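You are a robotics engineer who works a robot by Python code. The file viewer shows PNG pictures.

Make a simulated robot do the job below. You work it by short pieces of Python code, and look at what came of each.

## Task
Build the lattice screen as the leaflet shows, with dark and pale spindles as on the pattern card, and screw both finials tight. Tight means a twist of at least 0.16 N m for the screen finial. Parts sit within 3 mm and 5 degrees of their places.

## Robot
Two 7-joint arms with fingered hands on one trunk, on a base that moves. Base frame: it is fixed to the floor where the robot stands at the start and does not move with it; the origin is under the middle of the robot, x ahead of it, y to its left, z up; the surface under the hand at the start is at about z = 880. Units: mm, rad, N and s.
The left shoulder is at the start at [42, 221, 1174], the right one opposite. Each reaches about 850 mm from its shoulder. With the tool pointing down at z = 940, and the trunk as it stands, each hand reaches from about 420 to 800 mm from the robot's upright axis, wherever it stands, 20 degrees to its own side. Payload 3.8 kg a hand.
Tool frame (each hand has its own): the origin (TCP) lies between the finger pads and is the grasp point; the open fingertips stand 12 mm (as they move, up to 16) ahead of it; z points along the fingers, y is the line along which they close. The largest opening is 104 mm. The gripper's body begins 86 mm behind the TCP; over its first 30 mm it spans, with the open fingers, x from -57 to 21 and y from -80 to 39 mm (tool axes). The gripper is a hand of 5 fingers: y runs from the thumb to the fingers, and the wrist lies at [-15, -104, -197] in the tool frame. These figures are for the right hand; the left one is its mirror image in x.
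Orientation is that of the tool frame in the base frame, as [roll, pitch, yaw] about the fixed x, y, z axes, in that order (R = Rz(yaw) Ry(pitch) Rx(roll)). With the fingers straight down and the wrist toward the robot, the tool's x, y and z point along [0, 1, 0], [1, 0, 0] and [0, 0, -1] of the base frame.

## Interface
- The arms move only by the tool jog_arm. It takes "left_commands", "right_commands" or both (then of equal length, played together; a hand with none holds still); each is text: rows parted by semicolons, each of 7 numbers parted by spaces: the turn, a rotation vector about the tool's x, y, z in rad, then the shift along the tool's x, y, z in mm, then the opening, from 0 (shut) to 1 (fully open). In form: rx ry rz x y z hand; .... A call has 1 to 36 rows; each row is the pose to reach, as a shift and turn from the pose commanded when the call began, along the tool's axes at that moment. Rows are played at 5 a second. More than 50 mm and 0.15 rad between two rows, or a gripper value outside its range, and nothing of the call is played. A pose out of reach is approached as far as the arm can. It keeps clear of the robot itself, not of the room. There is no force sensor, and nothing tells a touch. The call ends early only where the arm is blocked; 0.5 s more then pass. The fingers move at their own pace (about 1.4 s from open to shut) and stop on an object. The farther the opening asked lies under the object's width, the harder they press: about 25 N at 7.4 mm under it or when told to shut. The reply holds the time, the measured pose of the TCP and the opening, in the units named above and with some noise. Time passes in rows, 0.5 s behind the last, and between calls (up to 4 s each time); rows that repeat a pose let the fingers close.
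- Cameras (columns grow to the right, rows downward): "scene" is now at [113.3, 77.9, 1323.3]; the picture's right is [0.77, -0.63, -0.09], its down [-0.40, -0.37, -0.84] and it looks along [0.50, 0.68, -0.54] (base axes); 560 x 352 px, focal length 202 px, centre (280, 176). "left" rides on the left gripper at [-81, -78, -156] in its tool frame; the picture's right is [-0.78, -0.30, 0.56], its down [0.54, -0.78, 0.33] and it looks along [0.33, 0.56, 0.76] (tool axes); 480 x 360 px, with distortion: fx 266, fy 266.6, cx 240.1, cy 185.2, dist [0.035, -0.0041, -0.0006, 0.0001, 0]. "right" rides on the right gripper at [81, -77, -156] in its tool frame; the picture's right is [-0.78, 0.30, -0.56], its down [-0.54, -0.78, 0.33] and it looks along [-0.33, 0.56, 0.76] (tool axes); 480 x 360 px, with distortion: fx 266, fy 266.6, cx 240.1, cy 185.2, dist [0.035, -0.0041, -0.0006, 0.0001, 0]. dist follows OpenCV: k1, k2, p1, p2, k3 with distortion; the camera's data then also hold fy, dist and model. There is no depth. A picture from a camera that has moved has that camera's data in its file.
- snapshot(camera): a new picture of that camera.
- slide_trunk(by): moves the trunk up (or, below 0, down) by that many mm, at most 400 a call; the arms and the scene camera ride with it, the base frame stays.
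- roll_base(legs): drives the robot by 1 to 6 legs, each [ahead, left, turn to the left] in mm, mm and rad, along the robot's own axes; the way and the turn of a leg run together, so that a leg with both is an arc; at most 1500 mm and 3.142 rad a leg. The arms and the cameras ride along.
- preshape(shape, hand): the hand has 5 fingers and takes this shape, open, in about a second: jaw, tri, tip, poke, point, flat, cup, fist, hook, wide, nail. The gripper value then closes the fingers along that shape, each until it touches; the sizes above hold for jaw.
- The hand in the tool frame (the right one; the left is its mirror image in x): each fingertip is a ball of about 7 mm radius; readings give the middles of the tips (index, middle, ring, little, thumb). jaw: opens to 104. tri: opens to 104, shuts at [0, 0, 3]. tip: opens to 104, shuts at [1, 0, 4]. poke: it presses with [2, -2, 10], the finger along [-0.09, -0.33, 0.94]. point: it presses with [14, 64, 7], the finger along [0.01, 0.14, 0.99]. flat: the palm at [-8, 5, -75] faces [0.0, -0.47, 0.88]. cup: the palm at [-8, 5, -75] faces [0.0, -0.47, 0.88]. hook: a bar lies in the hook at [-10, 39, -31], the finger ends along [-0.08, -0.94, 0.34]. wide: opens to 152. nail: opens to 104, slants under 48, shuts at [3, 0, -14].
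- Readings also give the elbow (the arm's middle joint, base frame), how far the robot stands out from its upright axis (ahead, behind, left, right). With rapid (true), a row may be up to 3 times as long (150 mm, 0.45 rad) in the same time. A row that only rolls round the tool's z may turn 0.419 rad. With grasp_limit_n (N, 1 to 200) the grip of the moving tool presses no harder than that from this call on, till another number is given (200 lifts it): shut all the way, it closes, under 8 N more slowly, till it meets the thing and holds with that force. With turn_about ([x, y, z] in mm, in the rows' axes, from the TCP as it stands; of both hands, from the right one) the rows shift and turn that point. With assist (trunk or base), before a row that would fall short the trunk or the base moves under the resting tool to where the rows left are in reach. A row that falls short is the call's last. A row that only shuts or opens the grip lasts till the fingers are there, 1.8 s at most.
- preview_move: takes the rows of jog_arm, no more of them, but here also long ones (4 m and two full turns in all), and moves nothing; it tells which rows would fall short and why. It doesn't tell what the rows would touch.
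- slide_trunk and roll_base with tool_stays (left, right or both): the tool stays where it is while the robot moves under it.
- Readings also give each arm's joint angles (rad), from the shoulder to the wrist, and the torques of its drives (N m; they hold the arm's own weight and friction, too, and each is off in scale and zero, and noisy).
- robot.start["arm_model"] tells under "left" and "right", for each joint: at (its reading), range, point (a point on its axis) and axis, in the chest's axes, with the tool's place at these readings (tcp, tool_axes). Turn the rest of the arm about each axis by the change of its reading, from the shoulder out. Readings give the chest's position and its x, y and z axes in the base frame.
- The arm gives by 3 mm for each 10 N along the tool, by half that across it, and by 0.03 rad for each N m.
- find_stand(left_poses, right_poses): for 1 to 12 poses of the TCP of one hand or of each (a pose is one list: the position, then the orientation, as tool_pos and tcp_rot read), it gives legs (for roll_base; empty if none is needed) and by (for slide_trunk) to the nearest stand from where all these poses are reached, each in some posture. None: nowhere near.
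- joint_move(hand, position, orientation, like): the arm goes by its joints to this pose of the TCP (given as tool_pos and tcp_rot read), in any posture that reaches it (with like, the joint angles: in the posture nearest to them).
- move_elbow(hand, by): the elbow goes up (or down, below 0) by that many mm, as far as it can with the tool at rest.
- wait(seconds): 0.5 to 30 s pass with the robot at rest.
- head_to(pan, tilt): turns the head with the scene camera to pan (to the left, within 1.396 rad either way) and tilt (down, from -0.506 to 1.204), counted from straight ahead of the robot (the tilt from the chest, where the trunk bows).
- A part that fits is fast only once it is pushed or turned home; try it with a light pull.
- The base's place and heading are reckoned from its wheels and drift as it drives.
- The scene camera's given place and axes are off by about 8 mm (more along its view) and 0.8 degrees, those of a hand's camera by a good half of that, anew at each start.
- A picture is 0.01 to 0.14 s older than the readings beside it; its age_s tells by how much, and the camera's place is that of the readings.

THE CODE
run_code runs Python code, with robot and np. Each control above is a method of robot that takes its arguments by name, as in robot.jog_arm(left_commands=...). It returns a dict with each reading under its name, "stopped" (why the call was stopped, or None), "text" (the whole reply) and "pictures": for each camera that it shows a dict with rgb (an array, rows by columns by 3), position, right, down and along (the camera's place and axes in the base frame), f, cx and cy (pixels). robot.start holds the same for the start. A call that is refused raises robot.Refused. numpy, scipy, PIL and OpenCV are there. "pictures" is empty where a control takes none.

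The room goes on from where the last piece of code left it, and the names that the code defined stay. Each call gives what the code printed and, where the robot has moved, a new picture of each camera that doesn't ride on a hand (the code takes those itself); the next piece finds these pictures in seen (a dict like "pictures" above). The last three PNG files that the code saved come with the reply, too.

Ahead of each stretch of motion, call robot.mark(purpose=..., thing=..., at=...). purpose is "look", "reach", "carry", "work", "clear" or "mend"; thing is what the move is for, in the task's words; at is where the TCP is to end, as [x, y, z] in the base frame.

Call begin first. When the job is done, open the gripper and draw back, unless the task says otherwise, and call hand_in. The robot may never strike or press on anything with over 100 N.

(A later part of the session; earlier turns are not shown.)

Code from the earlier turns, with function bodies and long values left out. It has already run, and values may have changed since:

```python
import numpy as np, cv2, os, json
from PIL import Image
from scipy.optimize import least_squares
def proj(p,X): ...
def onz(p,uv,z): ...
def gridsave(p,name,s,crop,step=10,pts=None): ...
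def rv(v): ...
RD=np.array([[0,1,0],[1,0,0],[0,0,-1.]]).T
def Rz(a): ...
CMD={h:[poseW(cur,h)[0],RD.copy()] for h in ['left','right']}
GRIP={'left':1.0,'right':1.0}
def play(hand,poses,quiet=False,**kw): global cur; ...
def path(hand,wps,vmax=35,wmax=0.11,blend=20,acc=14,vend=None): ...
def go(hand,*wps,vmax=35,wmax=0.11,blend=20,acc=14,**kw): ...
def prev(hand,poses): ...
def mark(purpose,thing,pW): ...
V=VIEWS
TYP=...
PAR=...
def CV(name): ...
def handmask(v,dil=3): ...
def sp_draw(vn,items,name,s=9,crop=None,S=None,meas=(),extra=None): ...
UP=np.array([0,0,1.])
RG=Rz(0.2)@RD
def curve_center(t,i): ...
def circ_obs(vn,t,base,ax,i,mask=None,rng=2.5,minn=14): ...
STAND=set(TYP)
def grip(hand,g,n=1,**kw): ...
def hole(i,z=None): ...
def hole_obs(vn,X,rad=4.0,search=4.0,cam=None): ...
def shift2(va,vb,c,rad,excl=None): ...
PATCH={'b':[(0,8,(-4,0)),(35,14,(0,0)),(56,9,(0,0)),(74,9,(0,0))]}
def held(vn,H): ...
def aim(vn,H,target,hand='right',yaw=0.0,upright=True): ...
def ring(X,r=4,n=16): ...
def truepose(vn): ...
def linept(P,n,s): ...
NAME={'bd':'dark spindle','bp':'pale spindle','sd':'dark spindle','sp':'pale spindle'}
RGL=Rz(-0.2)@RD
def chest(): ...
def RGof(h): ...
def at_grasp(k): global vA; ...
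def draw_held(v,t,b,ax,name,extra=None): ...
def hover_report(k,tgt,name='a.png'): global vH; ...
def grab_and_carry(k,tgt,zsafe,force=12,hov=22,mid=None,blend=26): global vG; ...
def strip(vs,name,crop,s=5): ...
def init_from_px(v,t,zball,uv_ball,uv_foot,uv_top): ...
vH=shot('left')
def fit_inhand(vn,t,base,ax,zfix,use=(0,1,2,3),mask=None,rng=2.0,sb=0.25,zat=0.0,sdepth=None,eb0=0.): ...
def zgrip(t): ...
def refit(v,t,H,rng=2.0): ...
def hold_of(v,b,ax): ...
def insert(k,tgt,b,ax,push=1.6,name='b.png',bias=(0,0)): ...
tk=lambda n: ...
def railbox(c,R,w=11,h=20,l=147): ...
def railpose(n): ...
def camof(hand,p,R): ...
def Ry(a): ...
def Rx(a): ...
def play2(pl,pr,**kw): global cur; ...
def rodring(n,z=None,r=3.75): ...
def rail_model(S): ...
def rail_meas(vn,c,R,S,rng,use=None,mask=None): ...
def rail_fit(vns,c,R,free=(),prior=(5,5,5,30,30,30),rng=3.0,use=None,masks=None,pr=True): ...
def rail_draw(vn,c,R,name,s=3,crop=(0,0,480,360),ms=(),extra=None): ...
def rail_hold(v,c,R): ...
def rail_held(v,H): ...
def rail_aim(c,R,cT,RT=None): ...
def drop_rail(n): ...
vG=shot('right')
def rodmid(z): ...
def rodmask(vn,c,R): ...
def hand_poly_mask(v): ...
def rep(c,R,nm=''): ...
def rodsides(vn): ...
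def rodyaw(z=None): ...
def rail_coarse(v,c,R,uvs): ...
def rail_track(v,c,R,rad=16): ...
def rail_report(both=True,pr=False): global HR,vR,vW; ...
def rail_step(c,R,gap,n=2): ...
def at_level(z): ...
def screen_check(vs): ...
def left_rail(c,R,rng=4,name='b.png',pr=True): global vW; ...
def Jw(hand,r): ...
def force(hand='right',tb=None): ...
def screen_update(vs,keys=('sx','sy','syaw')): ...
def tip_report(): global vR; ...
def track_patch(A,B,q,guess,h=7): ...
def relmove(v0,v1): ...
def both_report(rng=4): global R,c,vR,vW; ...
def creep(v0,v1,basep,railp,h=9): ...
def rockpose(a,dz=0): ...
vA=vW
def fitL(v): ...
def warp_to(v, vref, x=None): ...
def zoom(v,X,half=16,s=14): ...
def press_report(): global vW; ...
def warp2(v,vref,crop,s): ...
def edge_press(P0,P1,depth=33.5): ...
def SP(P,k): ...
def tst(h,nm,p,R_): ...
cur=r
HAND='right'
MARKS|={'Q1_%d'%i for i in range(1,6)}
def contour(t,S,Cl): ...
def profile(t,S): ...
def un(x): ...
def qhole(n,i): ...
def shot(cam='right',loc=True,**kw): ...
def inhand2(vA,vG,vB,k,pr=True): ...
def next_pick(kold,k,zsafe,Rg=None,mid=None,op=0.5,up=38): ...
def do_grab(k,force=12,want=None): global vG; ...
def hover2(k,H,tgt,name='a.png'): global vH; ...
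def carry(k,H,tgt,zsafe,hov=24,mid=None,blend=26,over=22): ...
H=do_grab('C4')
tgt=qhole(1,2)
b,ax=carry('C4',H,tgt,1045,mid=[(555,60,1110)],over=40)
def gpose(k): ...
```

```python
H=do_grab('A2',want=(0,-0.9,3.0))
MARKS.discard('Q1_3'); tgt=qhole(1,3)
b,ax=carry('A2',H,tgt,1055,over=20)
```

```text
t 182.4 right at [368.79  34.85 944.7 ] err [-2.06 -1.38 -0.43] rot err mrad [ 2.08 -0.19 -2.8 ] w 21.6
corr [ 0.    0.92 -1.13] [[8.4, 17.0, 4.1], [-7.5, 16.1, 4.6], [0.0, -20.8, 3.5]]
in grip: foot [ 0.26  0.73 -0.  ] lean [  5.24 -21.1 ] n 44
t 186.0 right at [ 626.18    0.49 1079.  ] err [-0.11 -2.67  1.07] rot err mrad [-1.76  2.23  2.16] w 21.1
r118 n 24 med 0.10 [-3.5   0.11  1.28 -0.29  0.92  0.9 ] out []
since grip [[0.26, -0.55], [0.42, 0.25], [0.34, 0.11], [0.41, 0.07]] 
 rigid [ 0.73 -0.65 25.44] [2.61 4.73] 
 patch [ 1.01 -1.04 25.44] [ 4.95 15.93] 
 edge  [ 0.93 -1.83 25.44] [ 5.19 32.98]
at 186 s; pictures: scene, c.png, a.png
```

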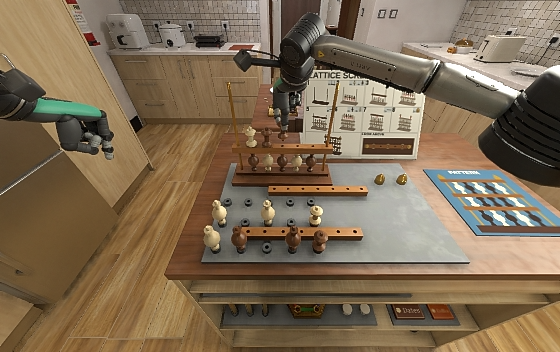

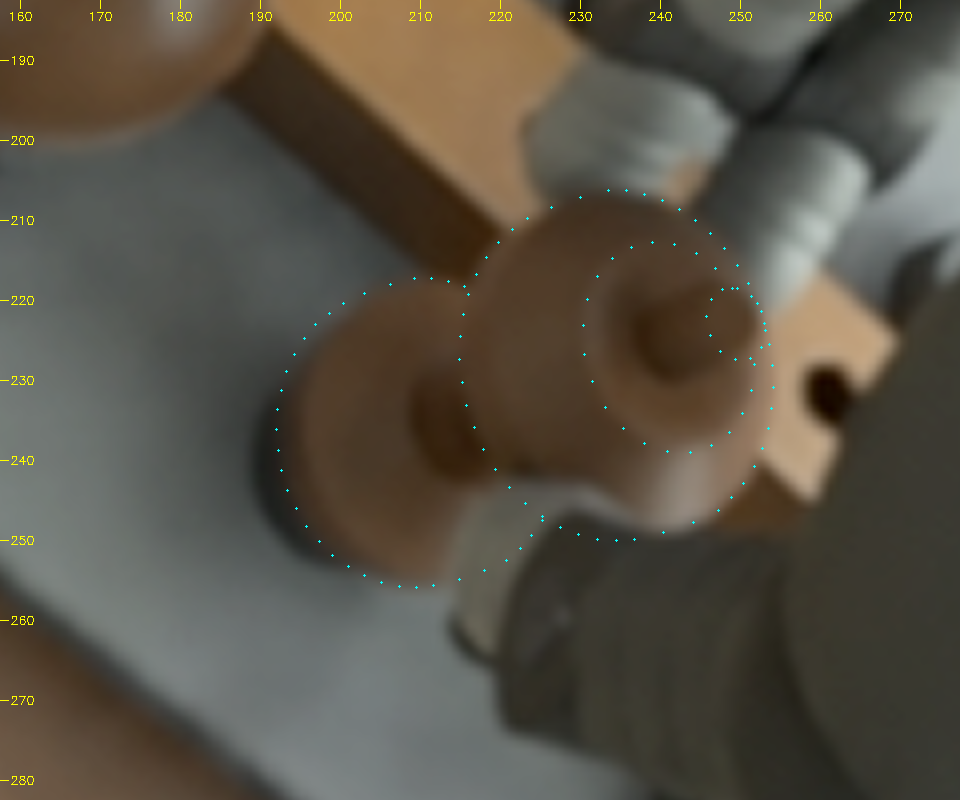

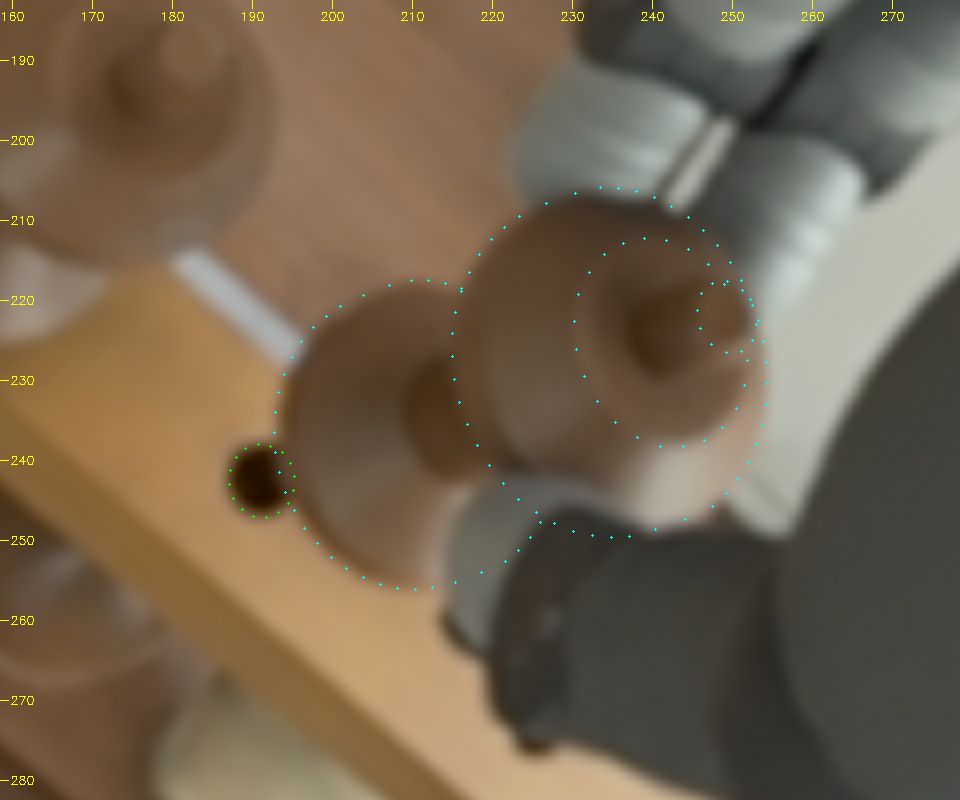

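```python
b=tgt+[0.95,-1.65,25.44]; ax=np.array([.005,.028,1]); ax/=np.linalg.norm(ax)
print(insert('A2',tgt,b,ax))
G=gpose('A0'); 
for yw in (0.2,0.1,0.0,-0.1): print(yw,prev('right',[(CMD['right'][0]+[0,0,38],RG,0.45),(G+[0,0,86],Rz(yw)@RD,0.45),(G,Rz(yw)@RD,0.45)])[:200])
```

```text
t 187.5 right at [ 625.71    1.77 1052.2 ] err [ 0.6  -1.75  1.25] rot err mrad [-2.81 -4.84 -0.71] w 21.2
r119 n 17 med 0.06 [-1.22  0.72 -0.05 -0.11  0.04  0.02] out []
r119 foot-hole rigid [ 0.77  0.25 -0.39] refit [ 0.76  0.42 -0.31] lean [-3.33 -4.33]
[ 0.76  0.42 -0.31]
0.2 every row is in reach
right fingertips at the last pose, as now bent (base frame): [[260.0, 471.0, 940.0], [269.0, 455.0, 940.0], [258.0, 432.0, 1010.0], [263.0, 421.0, 1015.0], [232.0, 446.0, 941.0]]
0.1 every row is in reach
right fingertips at the last pose, as now bent (base frame): [[262.0, 470.0, 940.0], [269.0, 453.0, 940.0], [256.0, 431.0, 1010.0], [259.0, 420.0, 1015.0], [231.0, 448.0, 941.0]]
0.0 every row is in reach
right fingertips at the last pose, as now bent (base frame): [[263.0, 469.0, 940.0], [268.0, 451.0, 940.0], [253.0, 431.0, 1010.0], [256.0, 419.0, 1015.0], [230.0, 450.0, 941.0]]
-0.1 every row is in reach
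right fingertips at the last pose, as now bent (base frame): [[265.0, 467.0, 940.0], [268.0, 450.0, 940.0], [251.0, 430.0, 1010.0], [252.0, 418.0, 1015.0], [230.0, 452.0, 941.0]]
at 187 s; pictures: scene, b.png
```

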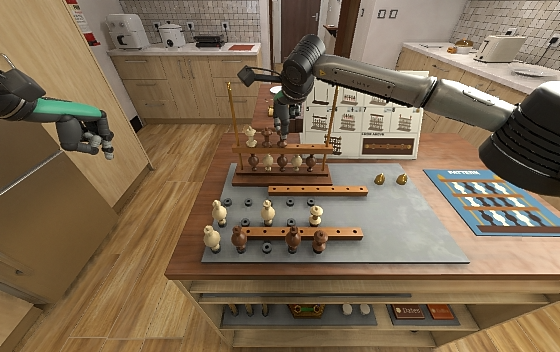

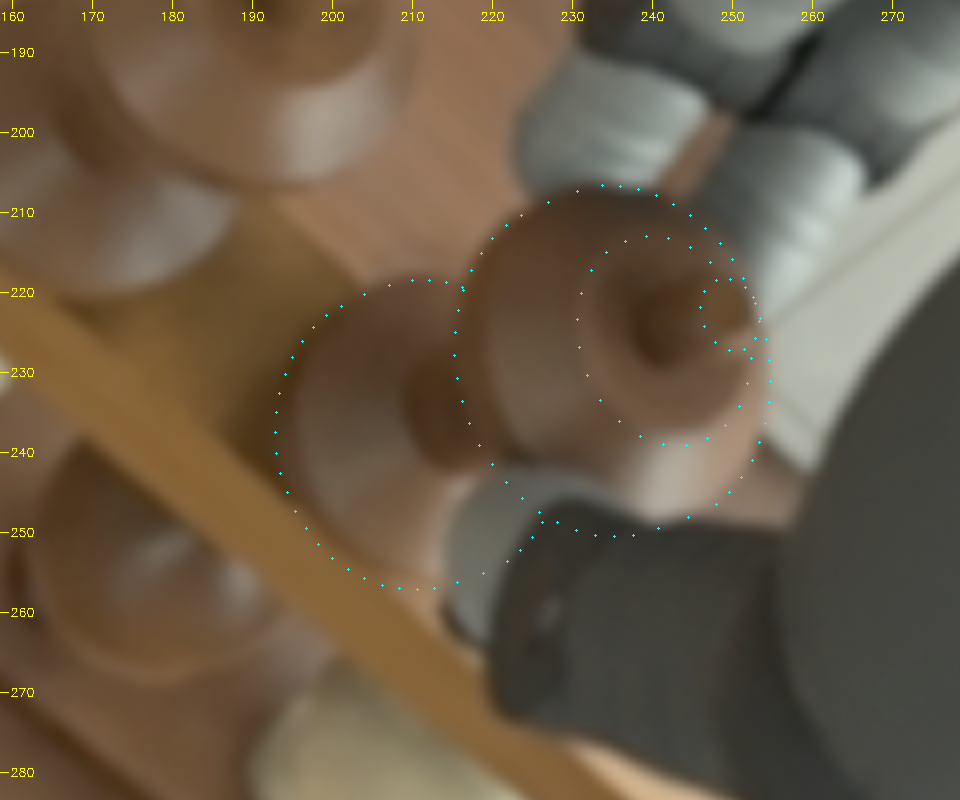

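```python
def gpose(k):
    if TYP[k][0]=='b': return np.array([PAR[k+'x']+(2.2 if k[0]=='A' else 1.3),PAR[k+'y']+0.5,PAR['zball']+(4.6 if k[0]=='A' else 3.7)])
    return np.array([PAR[k+'x']+2.2,PAR[k+'y']+0.7,945.0])
next_pick('A2','A0',1030,op=0.45,Rg=Rz(.08)@RD); print(cur['right_joint angles'])
```

```text
t 192.7 right at [372.95 -83.9  946.5 ] err [ 1.11 -2.11  1.5 ] rot err mrad [-3.2   2.34  3.2 ] w 47.3
r120 n 31 med 0.14 [ 1.21 -1.42  1.17  0.2  -1.32  0.75] out []
A0 in tool [ 1.41 -2.04  5.28] track [-0.1  -1.94  0.19] seen
[[9.4, 31.1, 3.5], [-9.2, 31.4, 3.9], [0.1, -31.8, 3.2]]
[1.59, 0.908, -1.689, 2.457, -2.388, 1.459, -1.6]
at 193 s; pictures: scene, a.png
```

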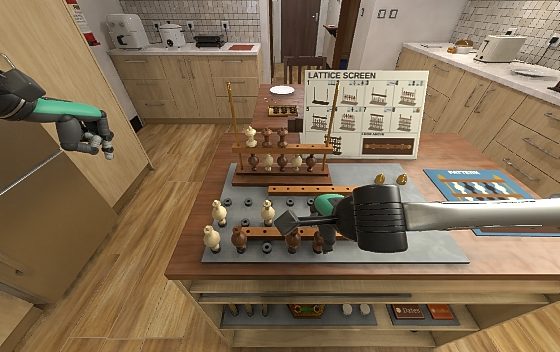

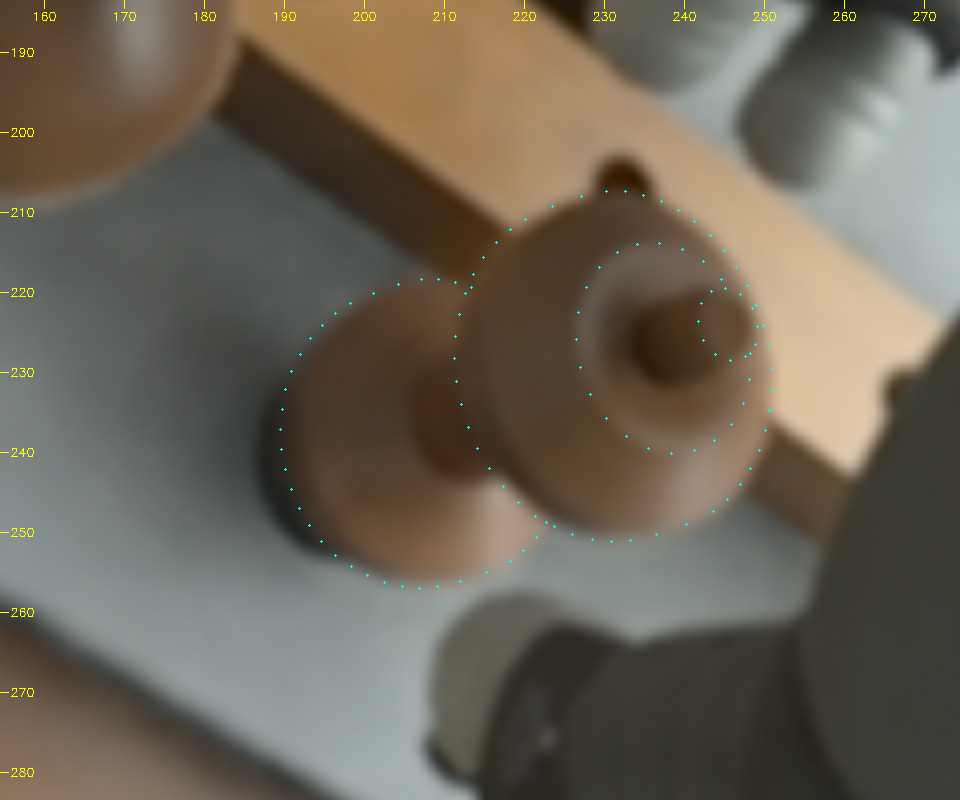

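```python
H=do_grab('A0',want=(0,-0.9,3.0))
MARKS.discard('Q1_4'); tgt=qhole(1,4)
b,ax=carry('A0',H,tgt,1055,over=20)
```

```text
t 194.6 right at [370.98 -83.14 944.1 ] err [ 0.39 -2.66  1.39] rot err mrad [-3.2   2.34  3.2 ] w 23.4
corr [ 1.41 -1.14  2.28] [[9.4, 17.7, 4.3], [-8.7, 17.6, 3.6], [1.0, -19.2, 2.5]]
in grip: foot [1.16 0.36 0.  ] lean [ 11.79 -22.17] n 48
t 198.2 right at [ 622.93  -40.74 1074.2 ] err [-0.52 -1.44 -1.25] rot err mrad [ 3.08 -0.36  4.33] w 22.7
r122 n 15 med 0.02 [-0.7  -2.19 -0.09  0.44  0.35  0.08] out []
since grip [[-0.04, -0.64], [0.05, -0.58], [0.34, 0.0], [0.29, 0.09]] 
 rigid [-0.42  0.42 21.93] [-0.16 -5.17] 
 patch [-0.53 -0.44 21.93] [ 8.36 12.7 ] 
 edge  [ 0.37 -0.04 21.93] [-9.32  5.  ]
at 198 s; pictures: scene, c.png, a.png
```

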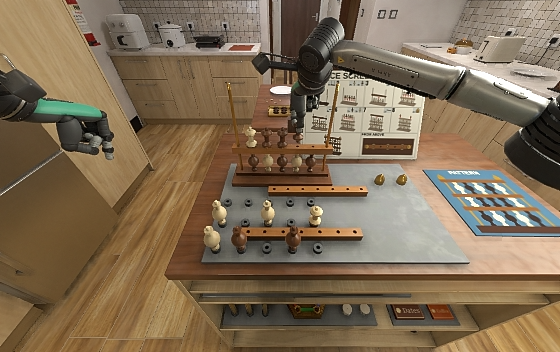

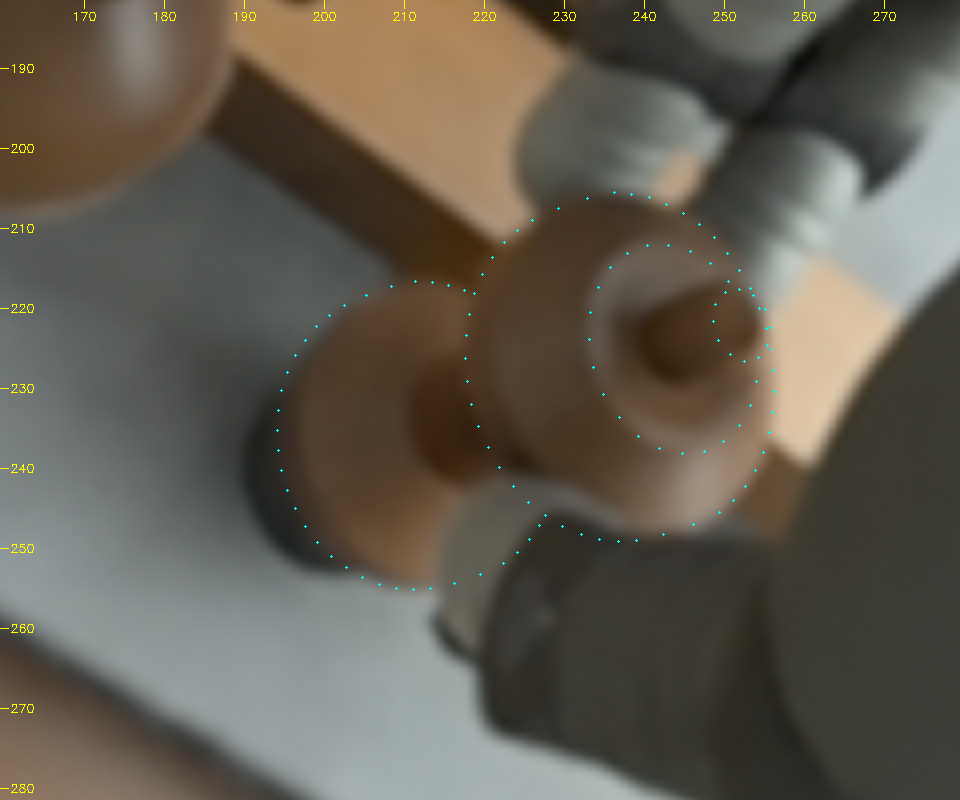

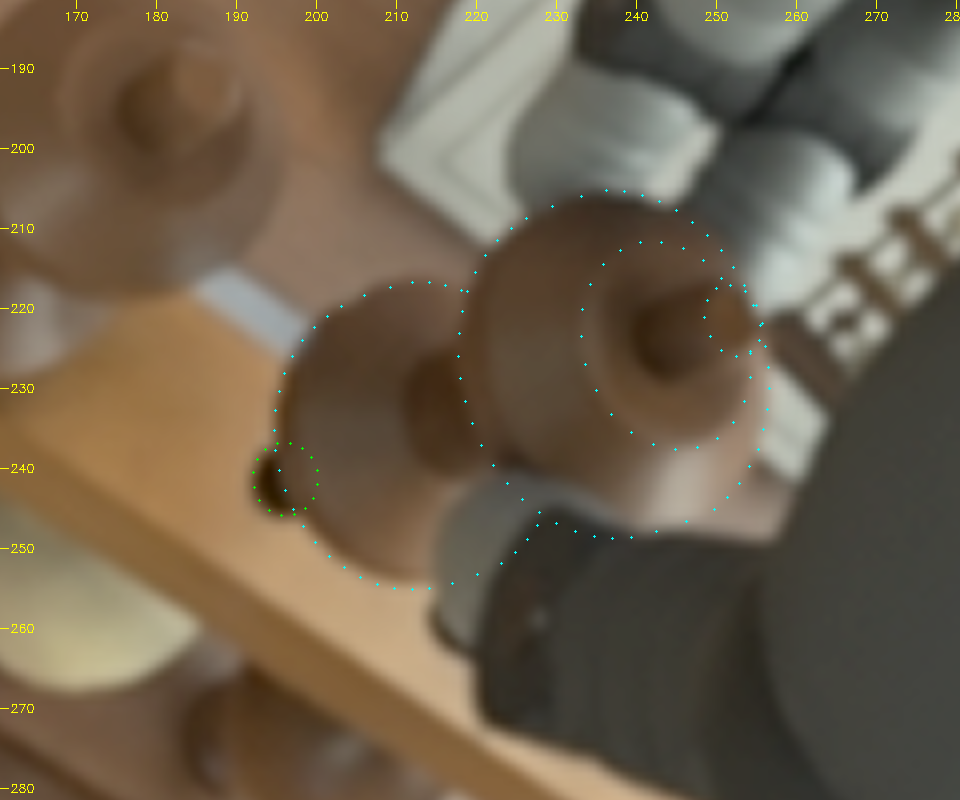

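```python
b=tgt+[0.15,-0.2,21.93]; ax=np.array([-.004,.007,1]); ax/=np.linalg.norm(ax)
print(insert('A0',tgt,b,ax))
```

```text
t 199.7 right at [ 624.17  -39.63 1052.2 ] err [ 0.68 -0.2   0.25] rot err mrad [-3.91 -4.37  2.32] w 22.6
r123 n 12 med 0.04 [-1.18  0.13 -0.79 -0.44 -0.33 -0.12] out []
r123 foot-hole rigid [ 0.6   0.62 -0.74] refit [ 0.57  0.18 -0.66] lean [-6.48  9.87]
[ 0.57  0.18 -0.66]
at 200 s; pictures: scene, b.png
```

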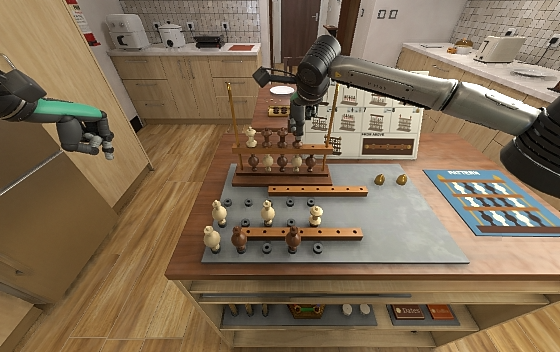

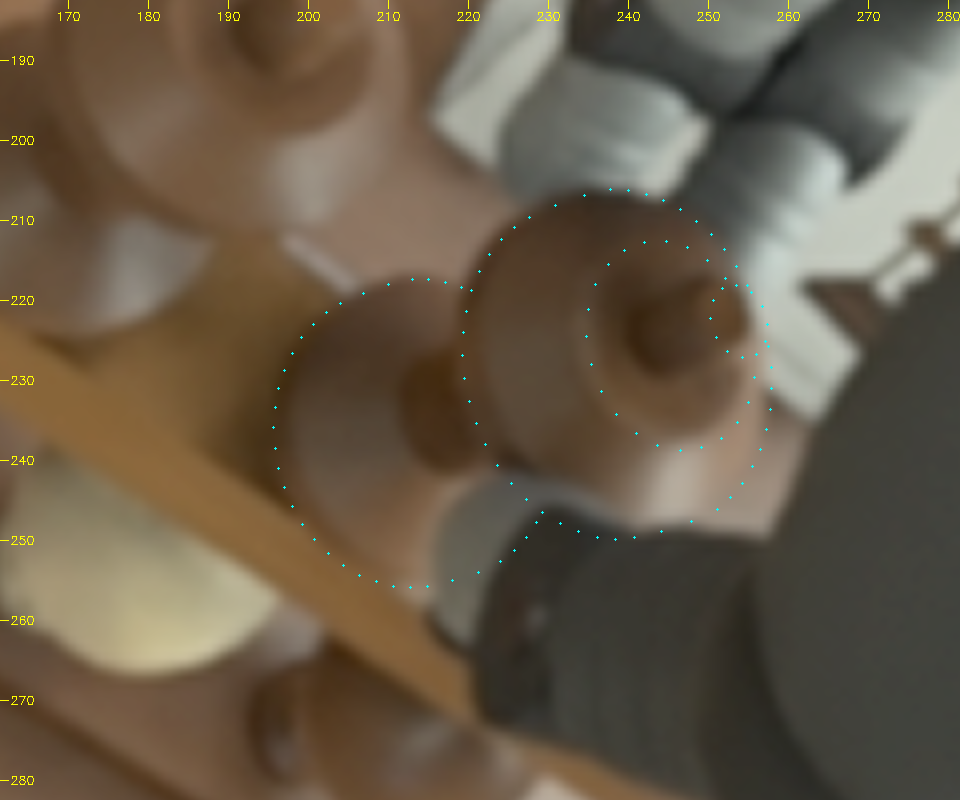

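```python
LAM=0.55
def endpose(hand,c_,R_,yy=130,dz=1.0):
    """TCP pose for a leaning pinch at a rail's end; c_ is the middle of the rail's top"""
    s=1 if hand=='left' else -1; Rt=R_@Rx(-s*LAM)@RD
    return c_+R_@[0,s*yy,-10+dz]-Rt@np.array([0,0,3.5]),Rt
c1,R1r=railpose('R1'); pE,RE=endpose('right',c1,R1r); print(pE)
p0,R0=CMD['right'][0].copy(),CMD['right'][1].copy()
G=np.array([PAR['B0x']-1.5,PAR['B0y']+0.3,944.6])
r=robot.preshape(shape='tri',hand='left'); cur=r; GRIP['left']=1.0
mark('clear',NAME['sd'],p0+[0,0,38]); grip('right',0.45,quiet=True)
pw=pE+[0,-22,55]
rr=path('right',[(p0+[0,0,38],R0),((548,-55,1088),R0),((545,-190,1020),Rx(.35)@RD),(pw,RE)],vmax=36,acc=11,blend=25)
rl=path('left',[((455,150,1050),RGL,0.6),(np.r_[G[:2],1030],RGL,0.45),(G,RGL,0.45)],vmax=38,acc=11,blend=25)
print(prev('left',rl)[:30],prev('right',rr)[:30],len(rl),len(rr))
mark('reach',NAME['sp'],G)
play2(rl,rr); HAND='left'
d=at_grasp('B0'); print([cur[HAND+'_fingertips'][i] for i in (0,1,4)])
draw_held(vA,'s',np.array([PAR['B0x'],PAR['B0y'],PAR['zh']]),UP,'a.png')
```

```text
[ 552.11 -235.1   900.07]
every row is in reach
left fin every row is in reach
right fi 18 14
t 206.6 left at [436.8  -81.61 943.4 ] err [-1.37 -0.2  -1.2 ] rot [-2.08 -0.18  1.2 ] w 47.1
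t 206.6 right at [ 552.84 -257.9   955.5 ] err [ 0.72 -0.8   0.43] rot [ 2.02 -1.33  1.06] w 45.9
l124 n 21 med 0.06 [-0.76  0.74 -0.11  0.12  0.32 -0.29] out []
B0 in tool [1.22 2.41 3.4 ] track [-1.09 -1.02 -1.31] seen
[[-8.2, 30.5, 4.8], [9.2, 30.9, 4.2], [0.3, -30.8, 2.8]]
at 207 s; pictures: scene, a.png
```

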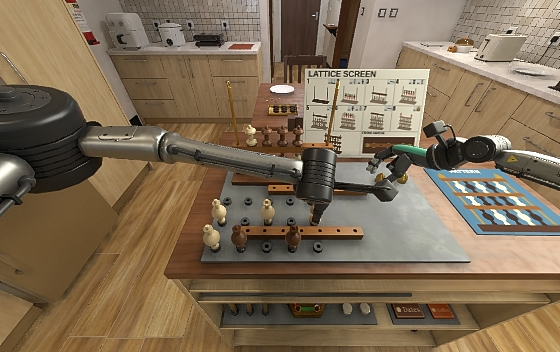

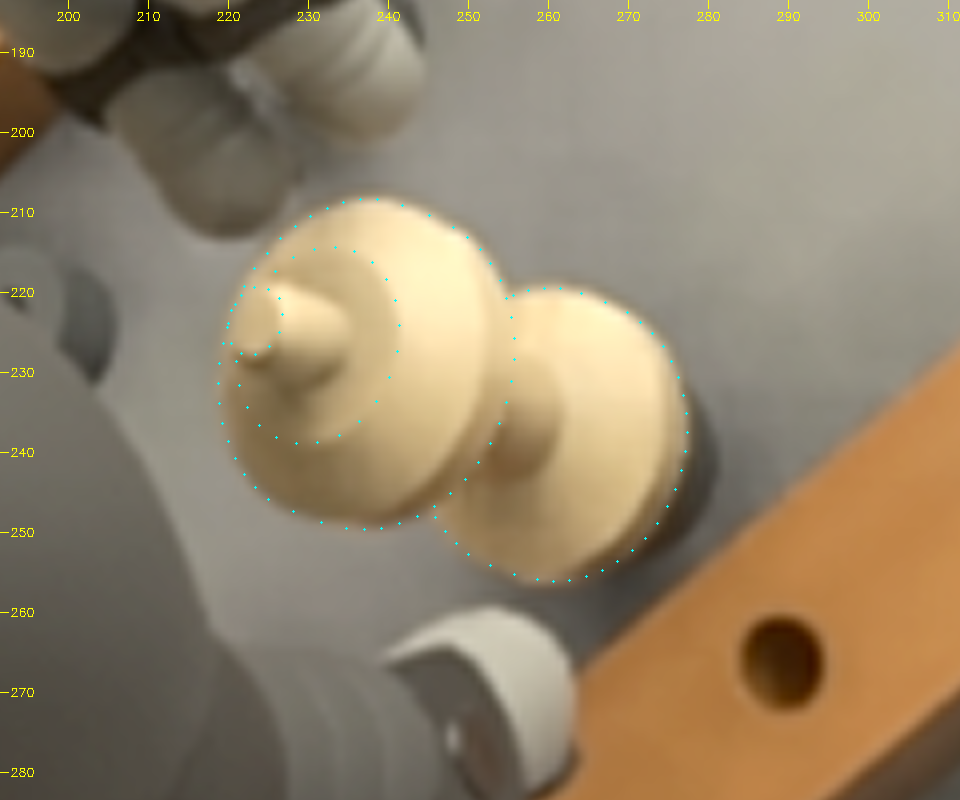

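```python
H=do_grab('B0',want=(0.6,2.4,3.2))
```

```text
t 208.1 left at [437.02 -81.56 943.1 ] err [-1.15 -0.15 -1.5 ] rot err mrad [-1.84  0.98  1.2 ] w 24.6
corr [0. 0. 0.] [[-8.2, 16.7, 4.6], [9.0, 17.0, 3.9], [-0.8, -19.7, 2.3]]
in grip: foot [1.18 0.75 0.01] lean [-61.73  14.48] n 74
at 208 s; pictures: scene, c.png
```

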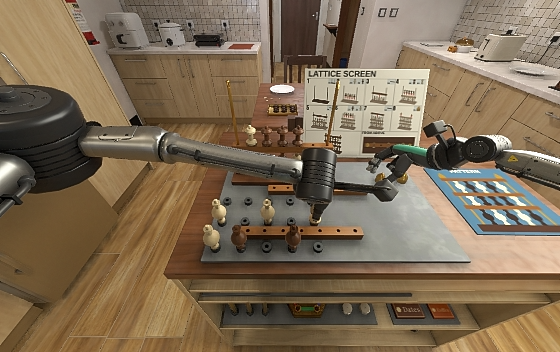

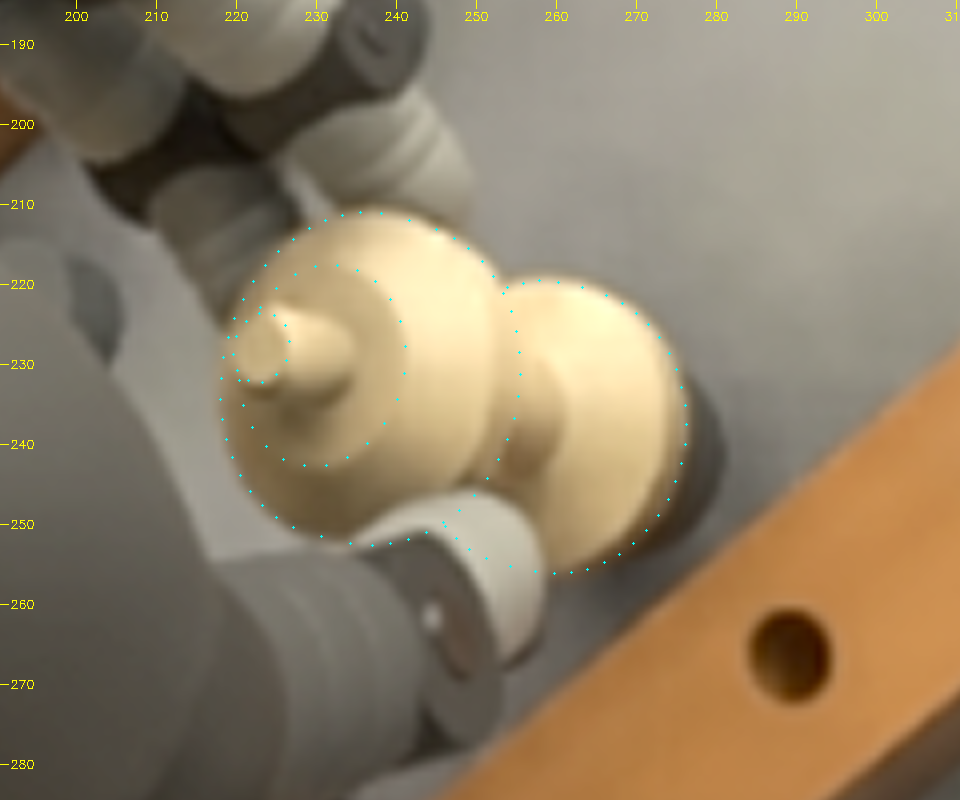

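```python
b0=np.array([PAR['B0x'],PAR['B0y'],PAR['zh']]); b,ax=held(vG,H)
(bA,aA),mA=fit_inhand(vA,'s',b0,UP,5,sb=5,mask=handmask(V[vA])); print('before, free',bA-b0,aA[:2]*1000,mA['bias'])
(bB,aB),m=fit_inhand(vG,'s',b,ax,5,sb=5,mask=handmask(V[vG]),eb0=mA['bias']); print('after, free',bB-b0,aB[:2]*1000,m['bias'])
(bC,aC),m=fit_inhand(vG,'s',b0+[-0.1,0,2],ax,5,sb=0.3,mask=handmask(V[vG])); print('after, in cup',bC-b0,aC[:2]*1000,m['bias'])
H=hold_of(vG,(bC*2+b)/3,aC)
MARKS.discard('Q1_5'); tgt=qhole(1,5)
b,ax=carry('B0',H,tgt,1045,over=22,hov=25)
```

```text
before, free [ 0.22  0.36 -0.78] [ 6.08 -1.38] 0.07582275118157798
after, free [0.82 0.5  0.74] [-64.04  13.25] 0.02961023496003837
after, in cup [-0.02 -0.05  2.35] [-67.85  10.46] -0.15503602528484825
t 211.1 left at [ 626.5   -84.29 1077.4 ] err [1.24 2.06 0.55] rot err mrad [ 1.99 -1.41 -4.9 ] w 11.2
l126 n 19 med 0.07 [-1.19  0.18  0.71  0.35 -0.71 -0.27] out []
since grip [[2.56, 0.79], [-5.19, 3.02], [-1.97, 1.18], [-1.71, -0.05]] 
 rigid [ 2.23  1.71 26.31] [-0.67 -3.24] 
 patch [ 2.67  3.78 26.31] [-62.96 -29.2 ] 
 edge  [ 2.72  3.28 26.31] [-60.52   0.9 ]
at 211 s; pictures: scene, a.png
```

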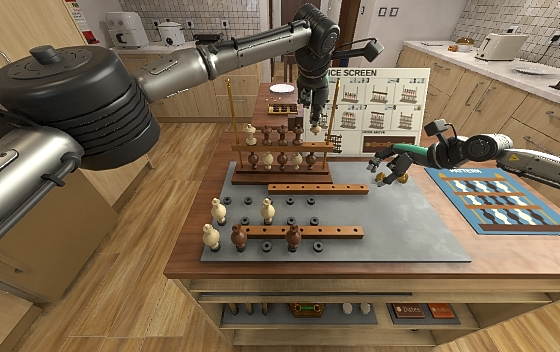

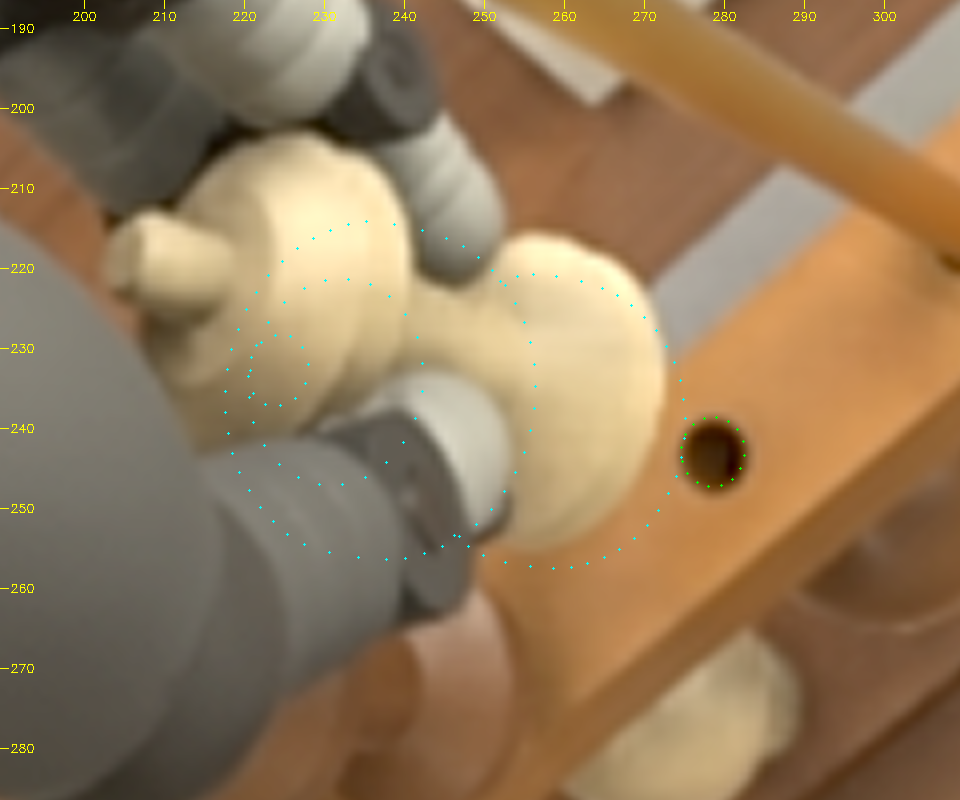

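```python
print(cur['left_fingertips']); p,Rt=truepose(vH); cam=CV(vH)
tips=np.array([p+Rt@np.array(t) for t in cur['left_fingertips']]); wc=(tips[0]+tips[1])/4+tips[4]/2
obs=[(59.3,(206.3,218.8)),(50.1,(215.5,221.5)),(7.5,(257,235.3))]
def un(x): a=np.r_[x[3:5],1]; a/=np.linalg.norm(a); return x[:3],a
def f(x):
    b_,a_=un(x); return np.r_[np.concatenate([proj(cam,b_+a_*z)-q for z,q in obs]),(np.linalg.norm(b_+a_*25-cam['position'])-np.linalg.norm(wc-cam['position']))/1.5]
s=least_squares(f,np.r_[wc-[0,0,25],0,0]); b,ax=un(s.x); print(b-tgt,ax,s.fun.round(1),'waist in tool',(b+ax*25-p)@Rt)
im=V[vH]['rgb'].astype(float); grey=((im[...,0]-im[...,2])<0.22*im[...,0]); fm=cv2.dilate(cv2.morphologyEx(grey.astype(np.uint8),cv2.MORPH_OPEN,np.ones((3,3),np.uint8)),np.ones((3,3),np.uint8))>0
fm[:224,254:]=False; fm[:214,:]=False
for it in range(2):
    (b,ax),m=fit_inhand(vH,'s',b,ax,5,sb=3,mask=fm,zat=25,sdepth=2.0,rng=2.5,eb0=0.05)
    print(b-tgt,ax,m['bias'],len(m['idx']),'waist in tool',(b+ax*25-p)@Rt)
c_=proj(cam,b+ax*25).astype(int); sp_draw(vH,[('s',b,ax)],'a.png',10,(c_[0]-55,c_[1]-45,c_[0]+55,c_[1]+45),meas=[m],extra=proj(cam,tips))
vR=shot('right'); vS=shot('scene',loc=False)
o=gridsave(V[vR],None,2.5,(0,0,480,360),20,proj(CV(vR),np.array([b+ax*z for z in (-9,0,7.5,25,42.6,50,59)])))
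Image.fromarray(o).save('b.png')
Image.fromarray(cv2.resize(V[vS]['rgb'][95:165,280:350],None,fx=12,fy=12,interpolation=cv2.INTER_CUBIC)).save('c.png')
```

```text
[[-9.3, 11.0, 3.7], [9.3, 8.0, 2.9], [25.2, -4.9, -66.6], [36.9, -5.6, -69.9], [-1.0, -10.0, 1.2]]
[-3.71 -4.42 42.77] [0.19 0.11 0.98] [-0.6 -0.3  0.7  0.4 -0.1 -0.1  0. ] waist in tool [-2.14 -0.72  3.37]
[-2.33 -2.93 41.34] [0.2  0.1  0.97] -0.18379143660837066 62 waist in tool [-0.44  0.6   4.74]
[-1.93 -2.58 40.34] [0.21 0.11 0.97] -0.04540399098924577 62 waist in tool [0.09 1.14 5.75]
r127 n 15 med 0.08 [-0.96 -0.29 -1.23  0.29 -1.31  0.19] out []
at 211 s; pictures: a.png, b.png, c.png
```

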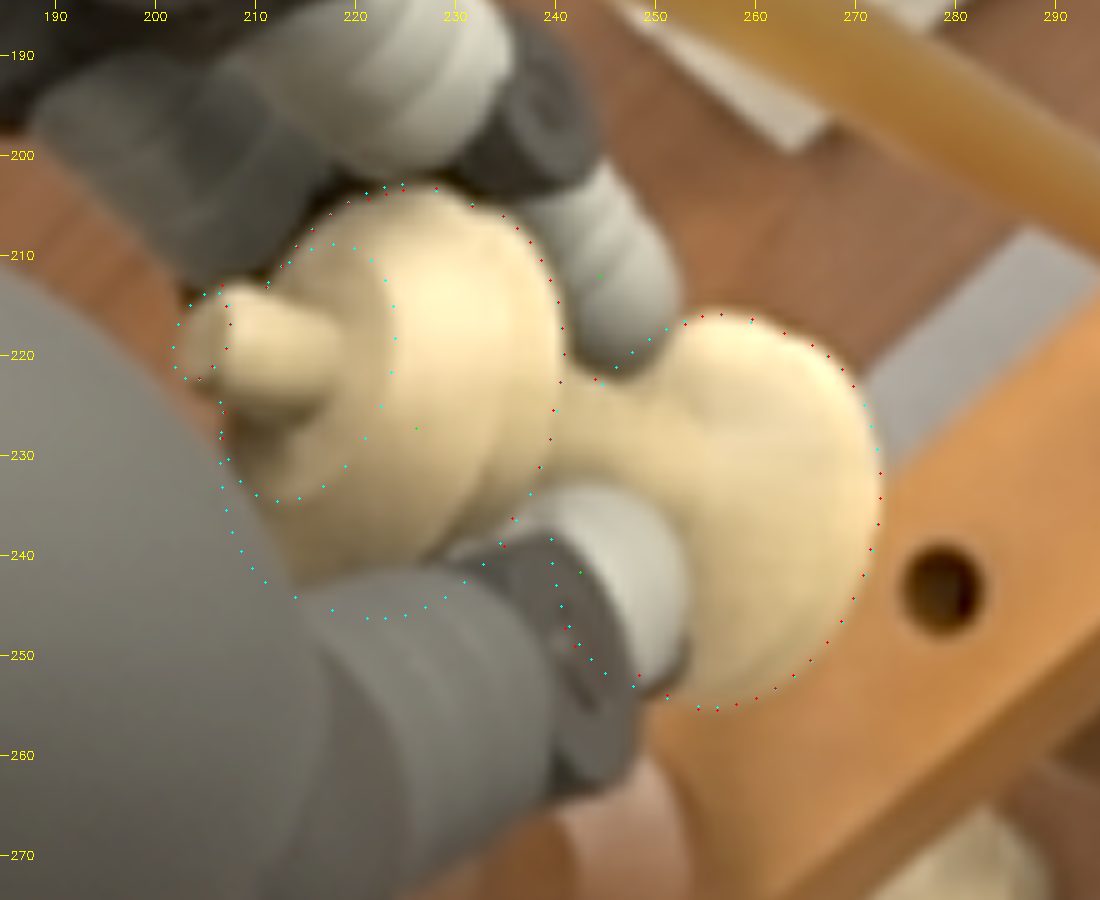

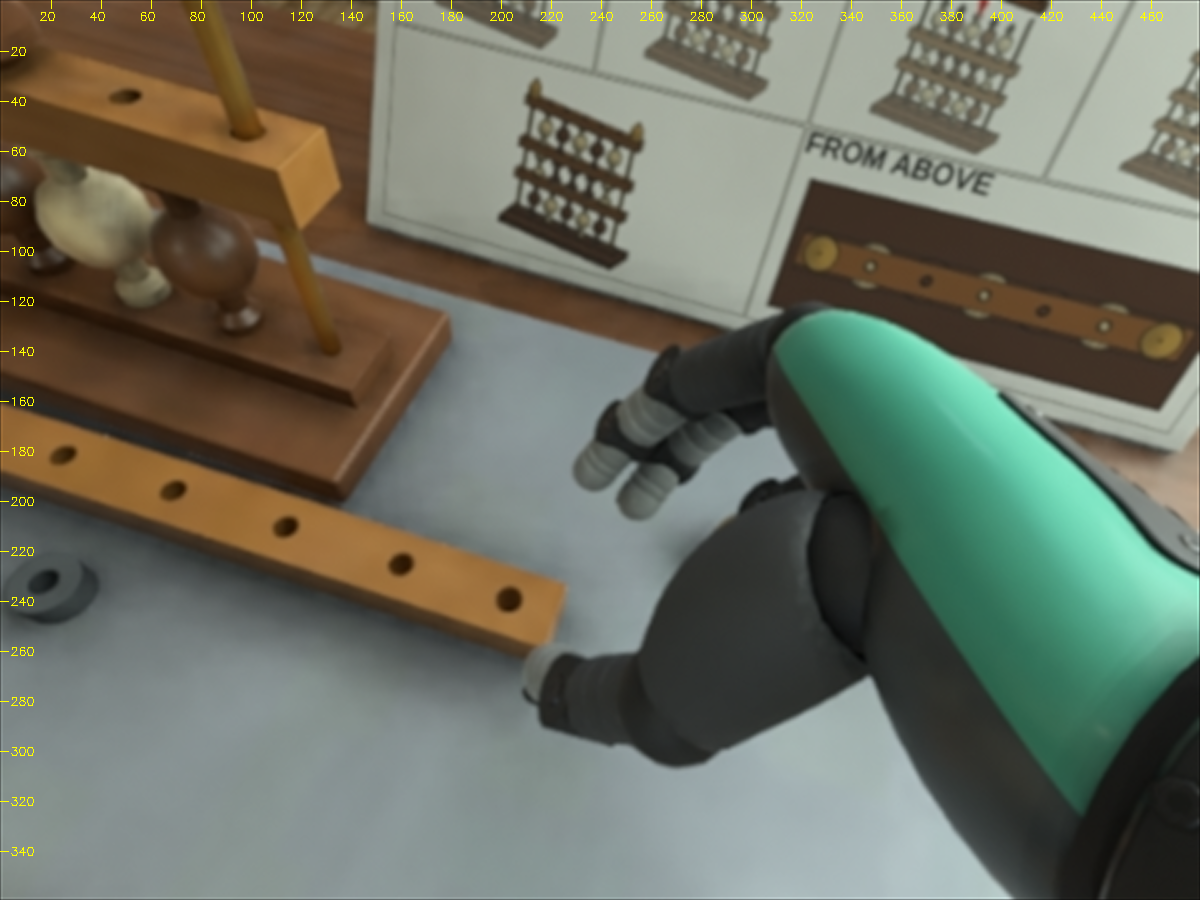

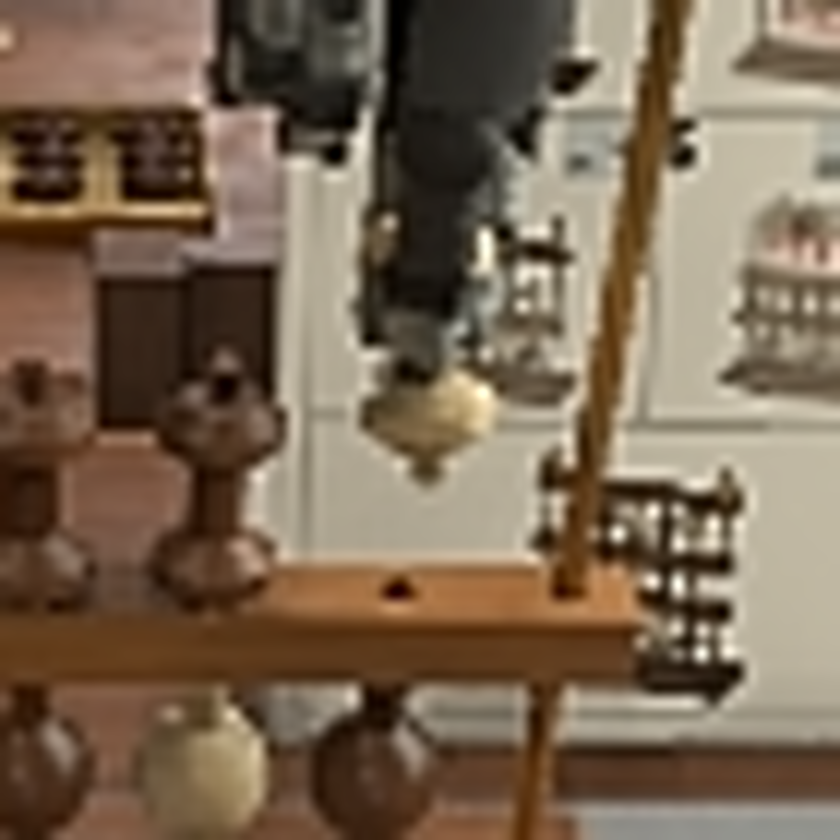

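```python
def scene_fit(vS,t,b,ax,refs,use=(2,),pr=True):
    """pixel shift of the held part against its model, with the shift of seated neighbours taken off"""
    cam=CV(vS); sh=[]
    for t_,b_,i in refs:
        o=circ_obs(vS,t_,b_,UP,i,None,2.0,minn=8)
        if o is not None: sh.append(o[0]-proj(cam,b_+UP*curve_center(t_,i)))
    return np.array(sh)
for i in range(6): PAR['%s/%d'%(vS,i)]=0.
refs=[('s',qhole(1,i),j) for i in (1,2,3,4) for j in (0,2)]+[('b',hole(i),0) for i in (2,3,4,5)]
sh=scene_fit(vS,'s',b,ax,refs); print(sh.round(2))
cam=CV(vS); o=hole_obs(vS,tgt,4.0,3); print('hole',None if o is None else o[0]-proj(cam,tgt))
o=circ_obs(vS,'s',b,ax,2,None,2.0,minn=8); print('held',o[0]-proj(cam,b+ax*7.5),o[1:])
rayd=(b-V[vH]['position']); rayd/=np.linalg.norm(rayd); print('px per mm along the ray',proj(cam,b+rayd)-proj(cam,b),rayd)
sp_draw(vS,[('s',b,ax),('s',qhole(1,4),UP),('b',hole(5),UP),('b',hole(4),UP)],'a.png',18,(285,110,340,170),extra=proj(cam,ring(tgt)));
```

```text
[[-0.64  0.  ]
 [-0.34 -0.2 ]
 [ 0.16  0.15]
 [-0.58  1.11]
 [ 0.04 -0.19]
 [-0.9   1.28]
 [-0.31 -0.1 ]
 [-0.17  0.3 ]
 [ 0.24  0.06]
 [-0.08  0.21]
 [-0.21  0.05]
 [-0.16 -0.07]]
hole None
held [-0.09  0.22] (np.float64(-0.016192900033240247), np.float64(0.12511767116251002))
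px per mm along the ray [-0.16  0.22] [ 0.36  0.29 -0.89]
at 211 s; pictures: a.png
```

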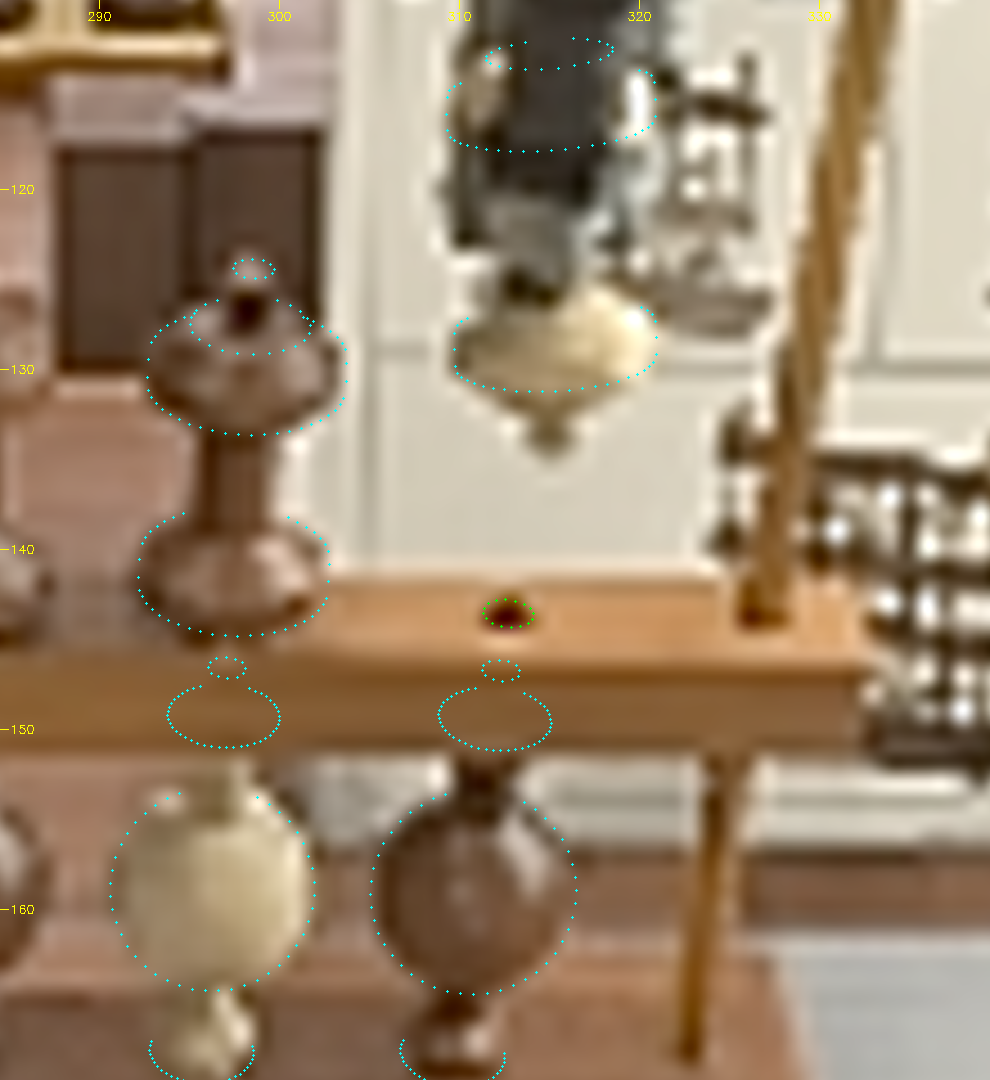

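```python
H=hold_of(vH,b,ax); AXT=np.array([0.015,0.05,1]); AXT/=np.linalg.norm(AXT)
dR=rv(np.cross(ax,AXT)/np.linalg.norm(np.cross(ax,AXT))*np.arccos(ax@AXT)); p0,R0=CMD['left']
pT=tgt+[0,0,17]+dR@(p0-b); RT=dR@R0
# clearance of the hand's thin side to the rod at the seat
pS=pT-[0,0,17]; rod=np.array([linept(PAR,'DR',z) for z in np.arange(100,263,10)]); print(np.round((rod-pS)@RT))
mark('carry',NAME['sp'],pS)
go('left',(pT,RT),vmax=14,wmax=0.08,acc=8)
def waist_fit(name='a.png'):
    global vH,H
    vH=shot('left'); b,ax=held(vH,H); print('rigid',b-tgt,ax[:2]*1000)
    im=V[vH]['rgb'].astype(float); grey=((im[...,0]-im[...,2])<0.22*im[...,0]); f2=cv2.dilate(cv2.morphologyEx(grey.astype(np.uint8),cv2.MORPH_OPEN,np.ones((3,3),np.uint8)),np.ones((3,3),np.uint8))>0
    f2[:224,254:]=False; f2[:214,:]=False
    (b,ax),m=fit_inhand(vH,'s',b,ax,5,sb=3,mask=f2,zat=25,sdepth=0.1,rng=2.5,eb0=0.0); H=hold_of(vH,b,ax)
    print('fit',b-tgt,ax[:2]*1000,'tenon tip',b-ax*9-tgt,m['bias'],len(m['idx']),cur['left_grip_width'])
    c_=proj(CV(vH),b+ax*25).astype(int); sp_draw(vH,[('s',b,ax)],name,9,(c_[0]-55,c_[1]-45,c_[0]+55,c_[1]+45),meas=[m],extra=proj(CV(vH),ring(tgt)))
    return b,ax
b,ax=waist_fit()
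vS=shot('scene',loc=False); sp_draw(vS,[('s',b,ax),('s',qhole(1,4),UP),('b',hole(5),UP)],'b.png',12,(280,85,350,165),extra=proj(CV(vS),np.vstack([ring(tgt),ring(b-ax*9,3)])));
```

```text
[[ -41.    8.   18.]
 [ -40.    9.    8.]
 [ -39.   10.   -2.]
 [ -38.   11.  -12.]
 [ -37.   12.  -22.]
 [ -36.   13.  -31.]
 [ -35.   14.  -41.]
 [ -34.   15.  -51.]
 [ -33.   16.  -61.]
 [ -33.   18.  -71.]
 [ -32.   19.  -81.]
 [ -31.   20.  -91.]
 [ -30.   21. -101.]
 [ -29.   22. -111.]
 [ -28.   23. -121.]
 [ -27.   24. -130.]
 [ -26.   25. -140.]]
t 212.2 left at [ 621.18  -86.65 1054.  ] err [-0.13 -1.09  0.37] rot err mrad [-0.18 -1.82 -3.62] w 10.9
l129 n 15 med 0.04 [-0.68  0.31 -0.29 -0.1  -0.03 -0.41] out []
rigid [-1.51 -2.27 16.22] [14.38 52.76]
fit [-1.33 -2.02 16.34] [10.92 46.97] tenon tip [-1.43 -2.45  7.35] -0.06494886739489655 61 10.9
at 212 s; pictures: scene, a.png, b.png
```

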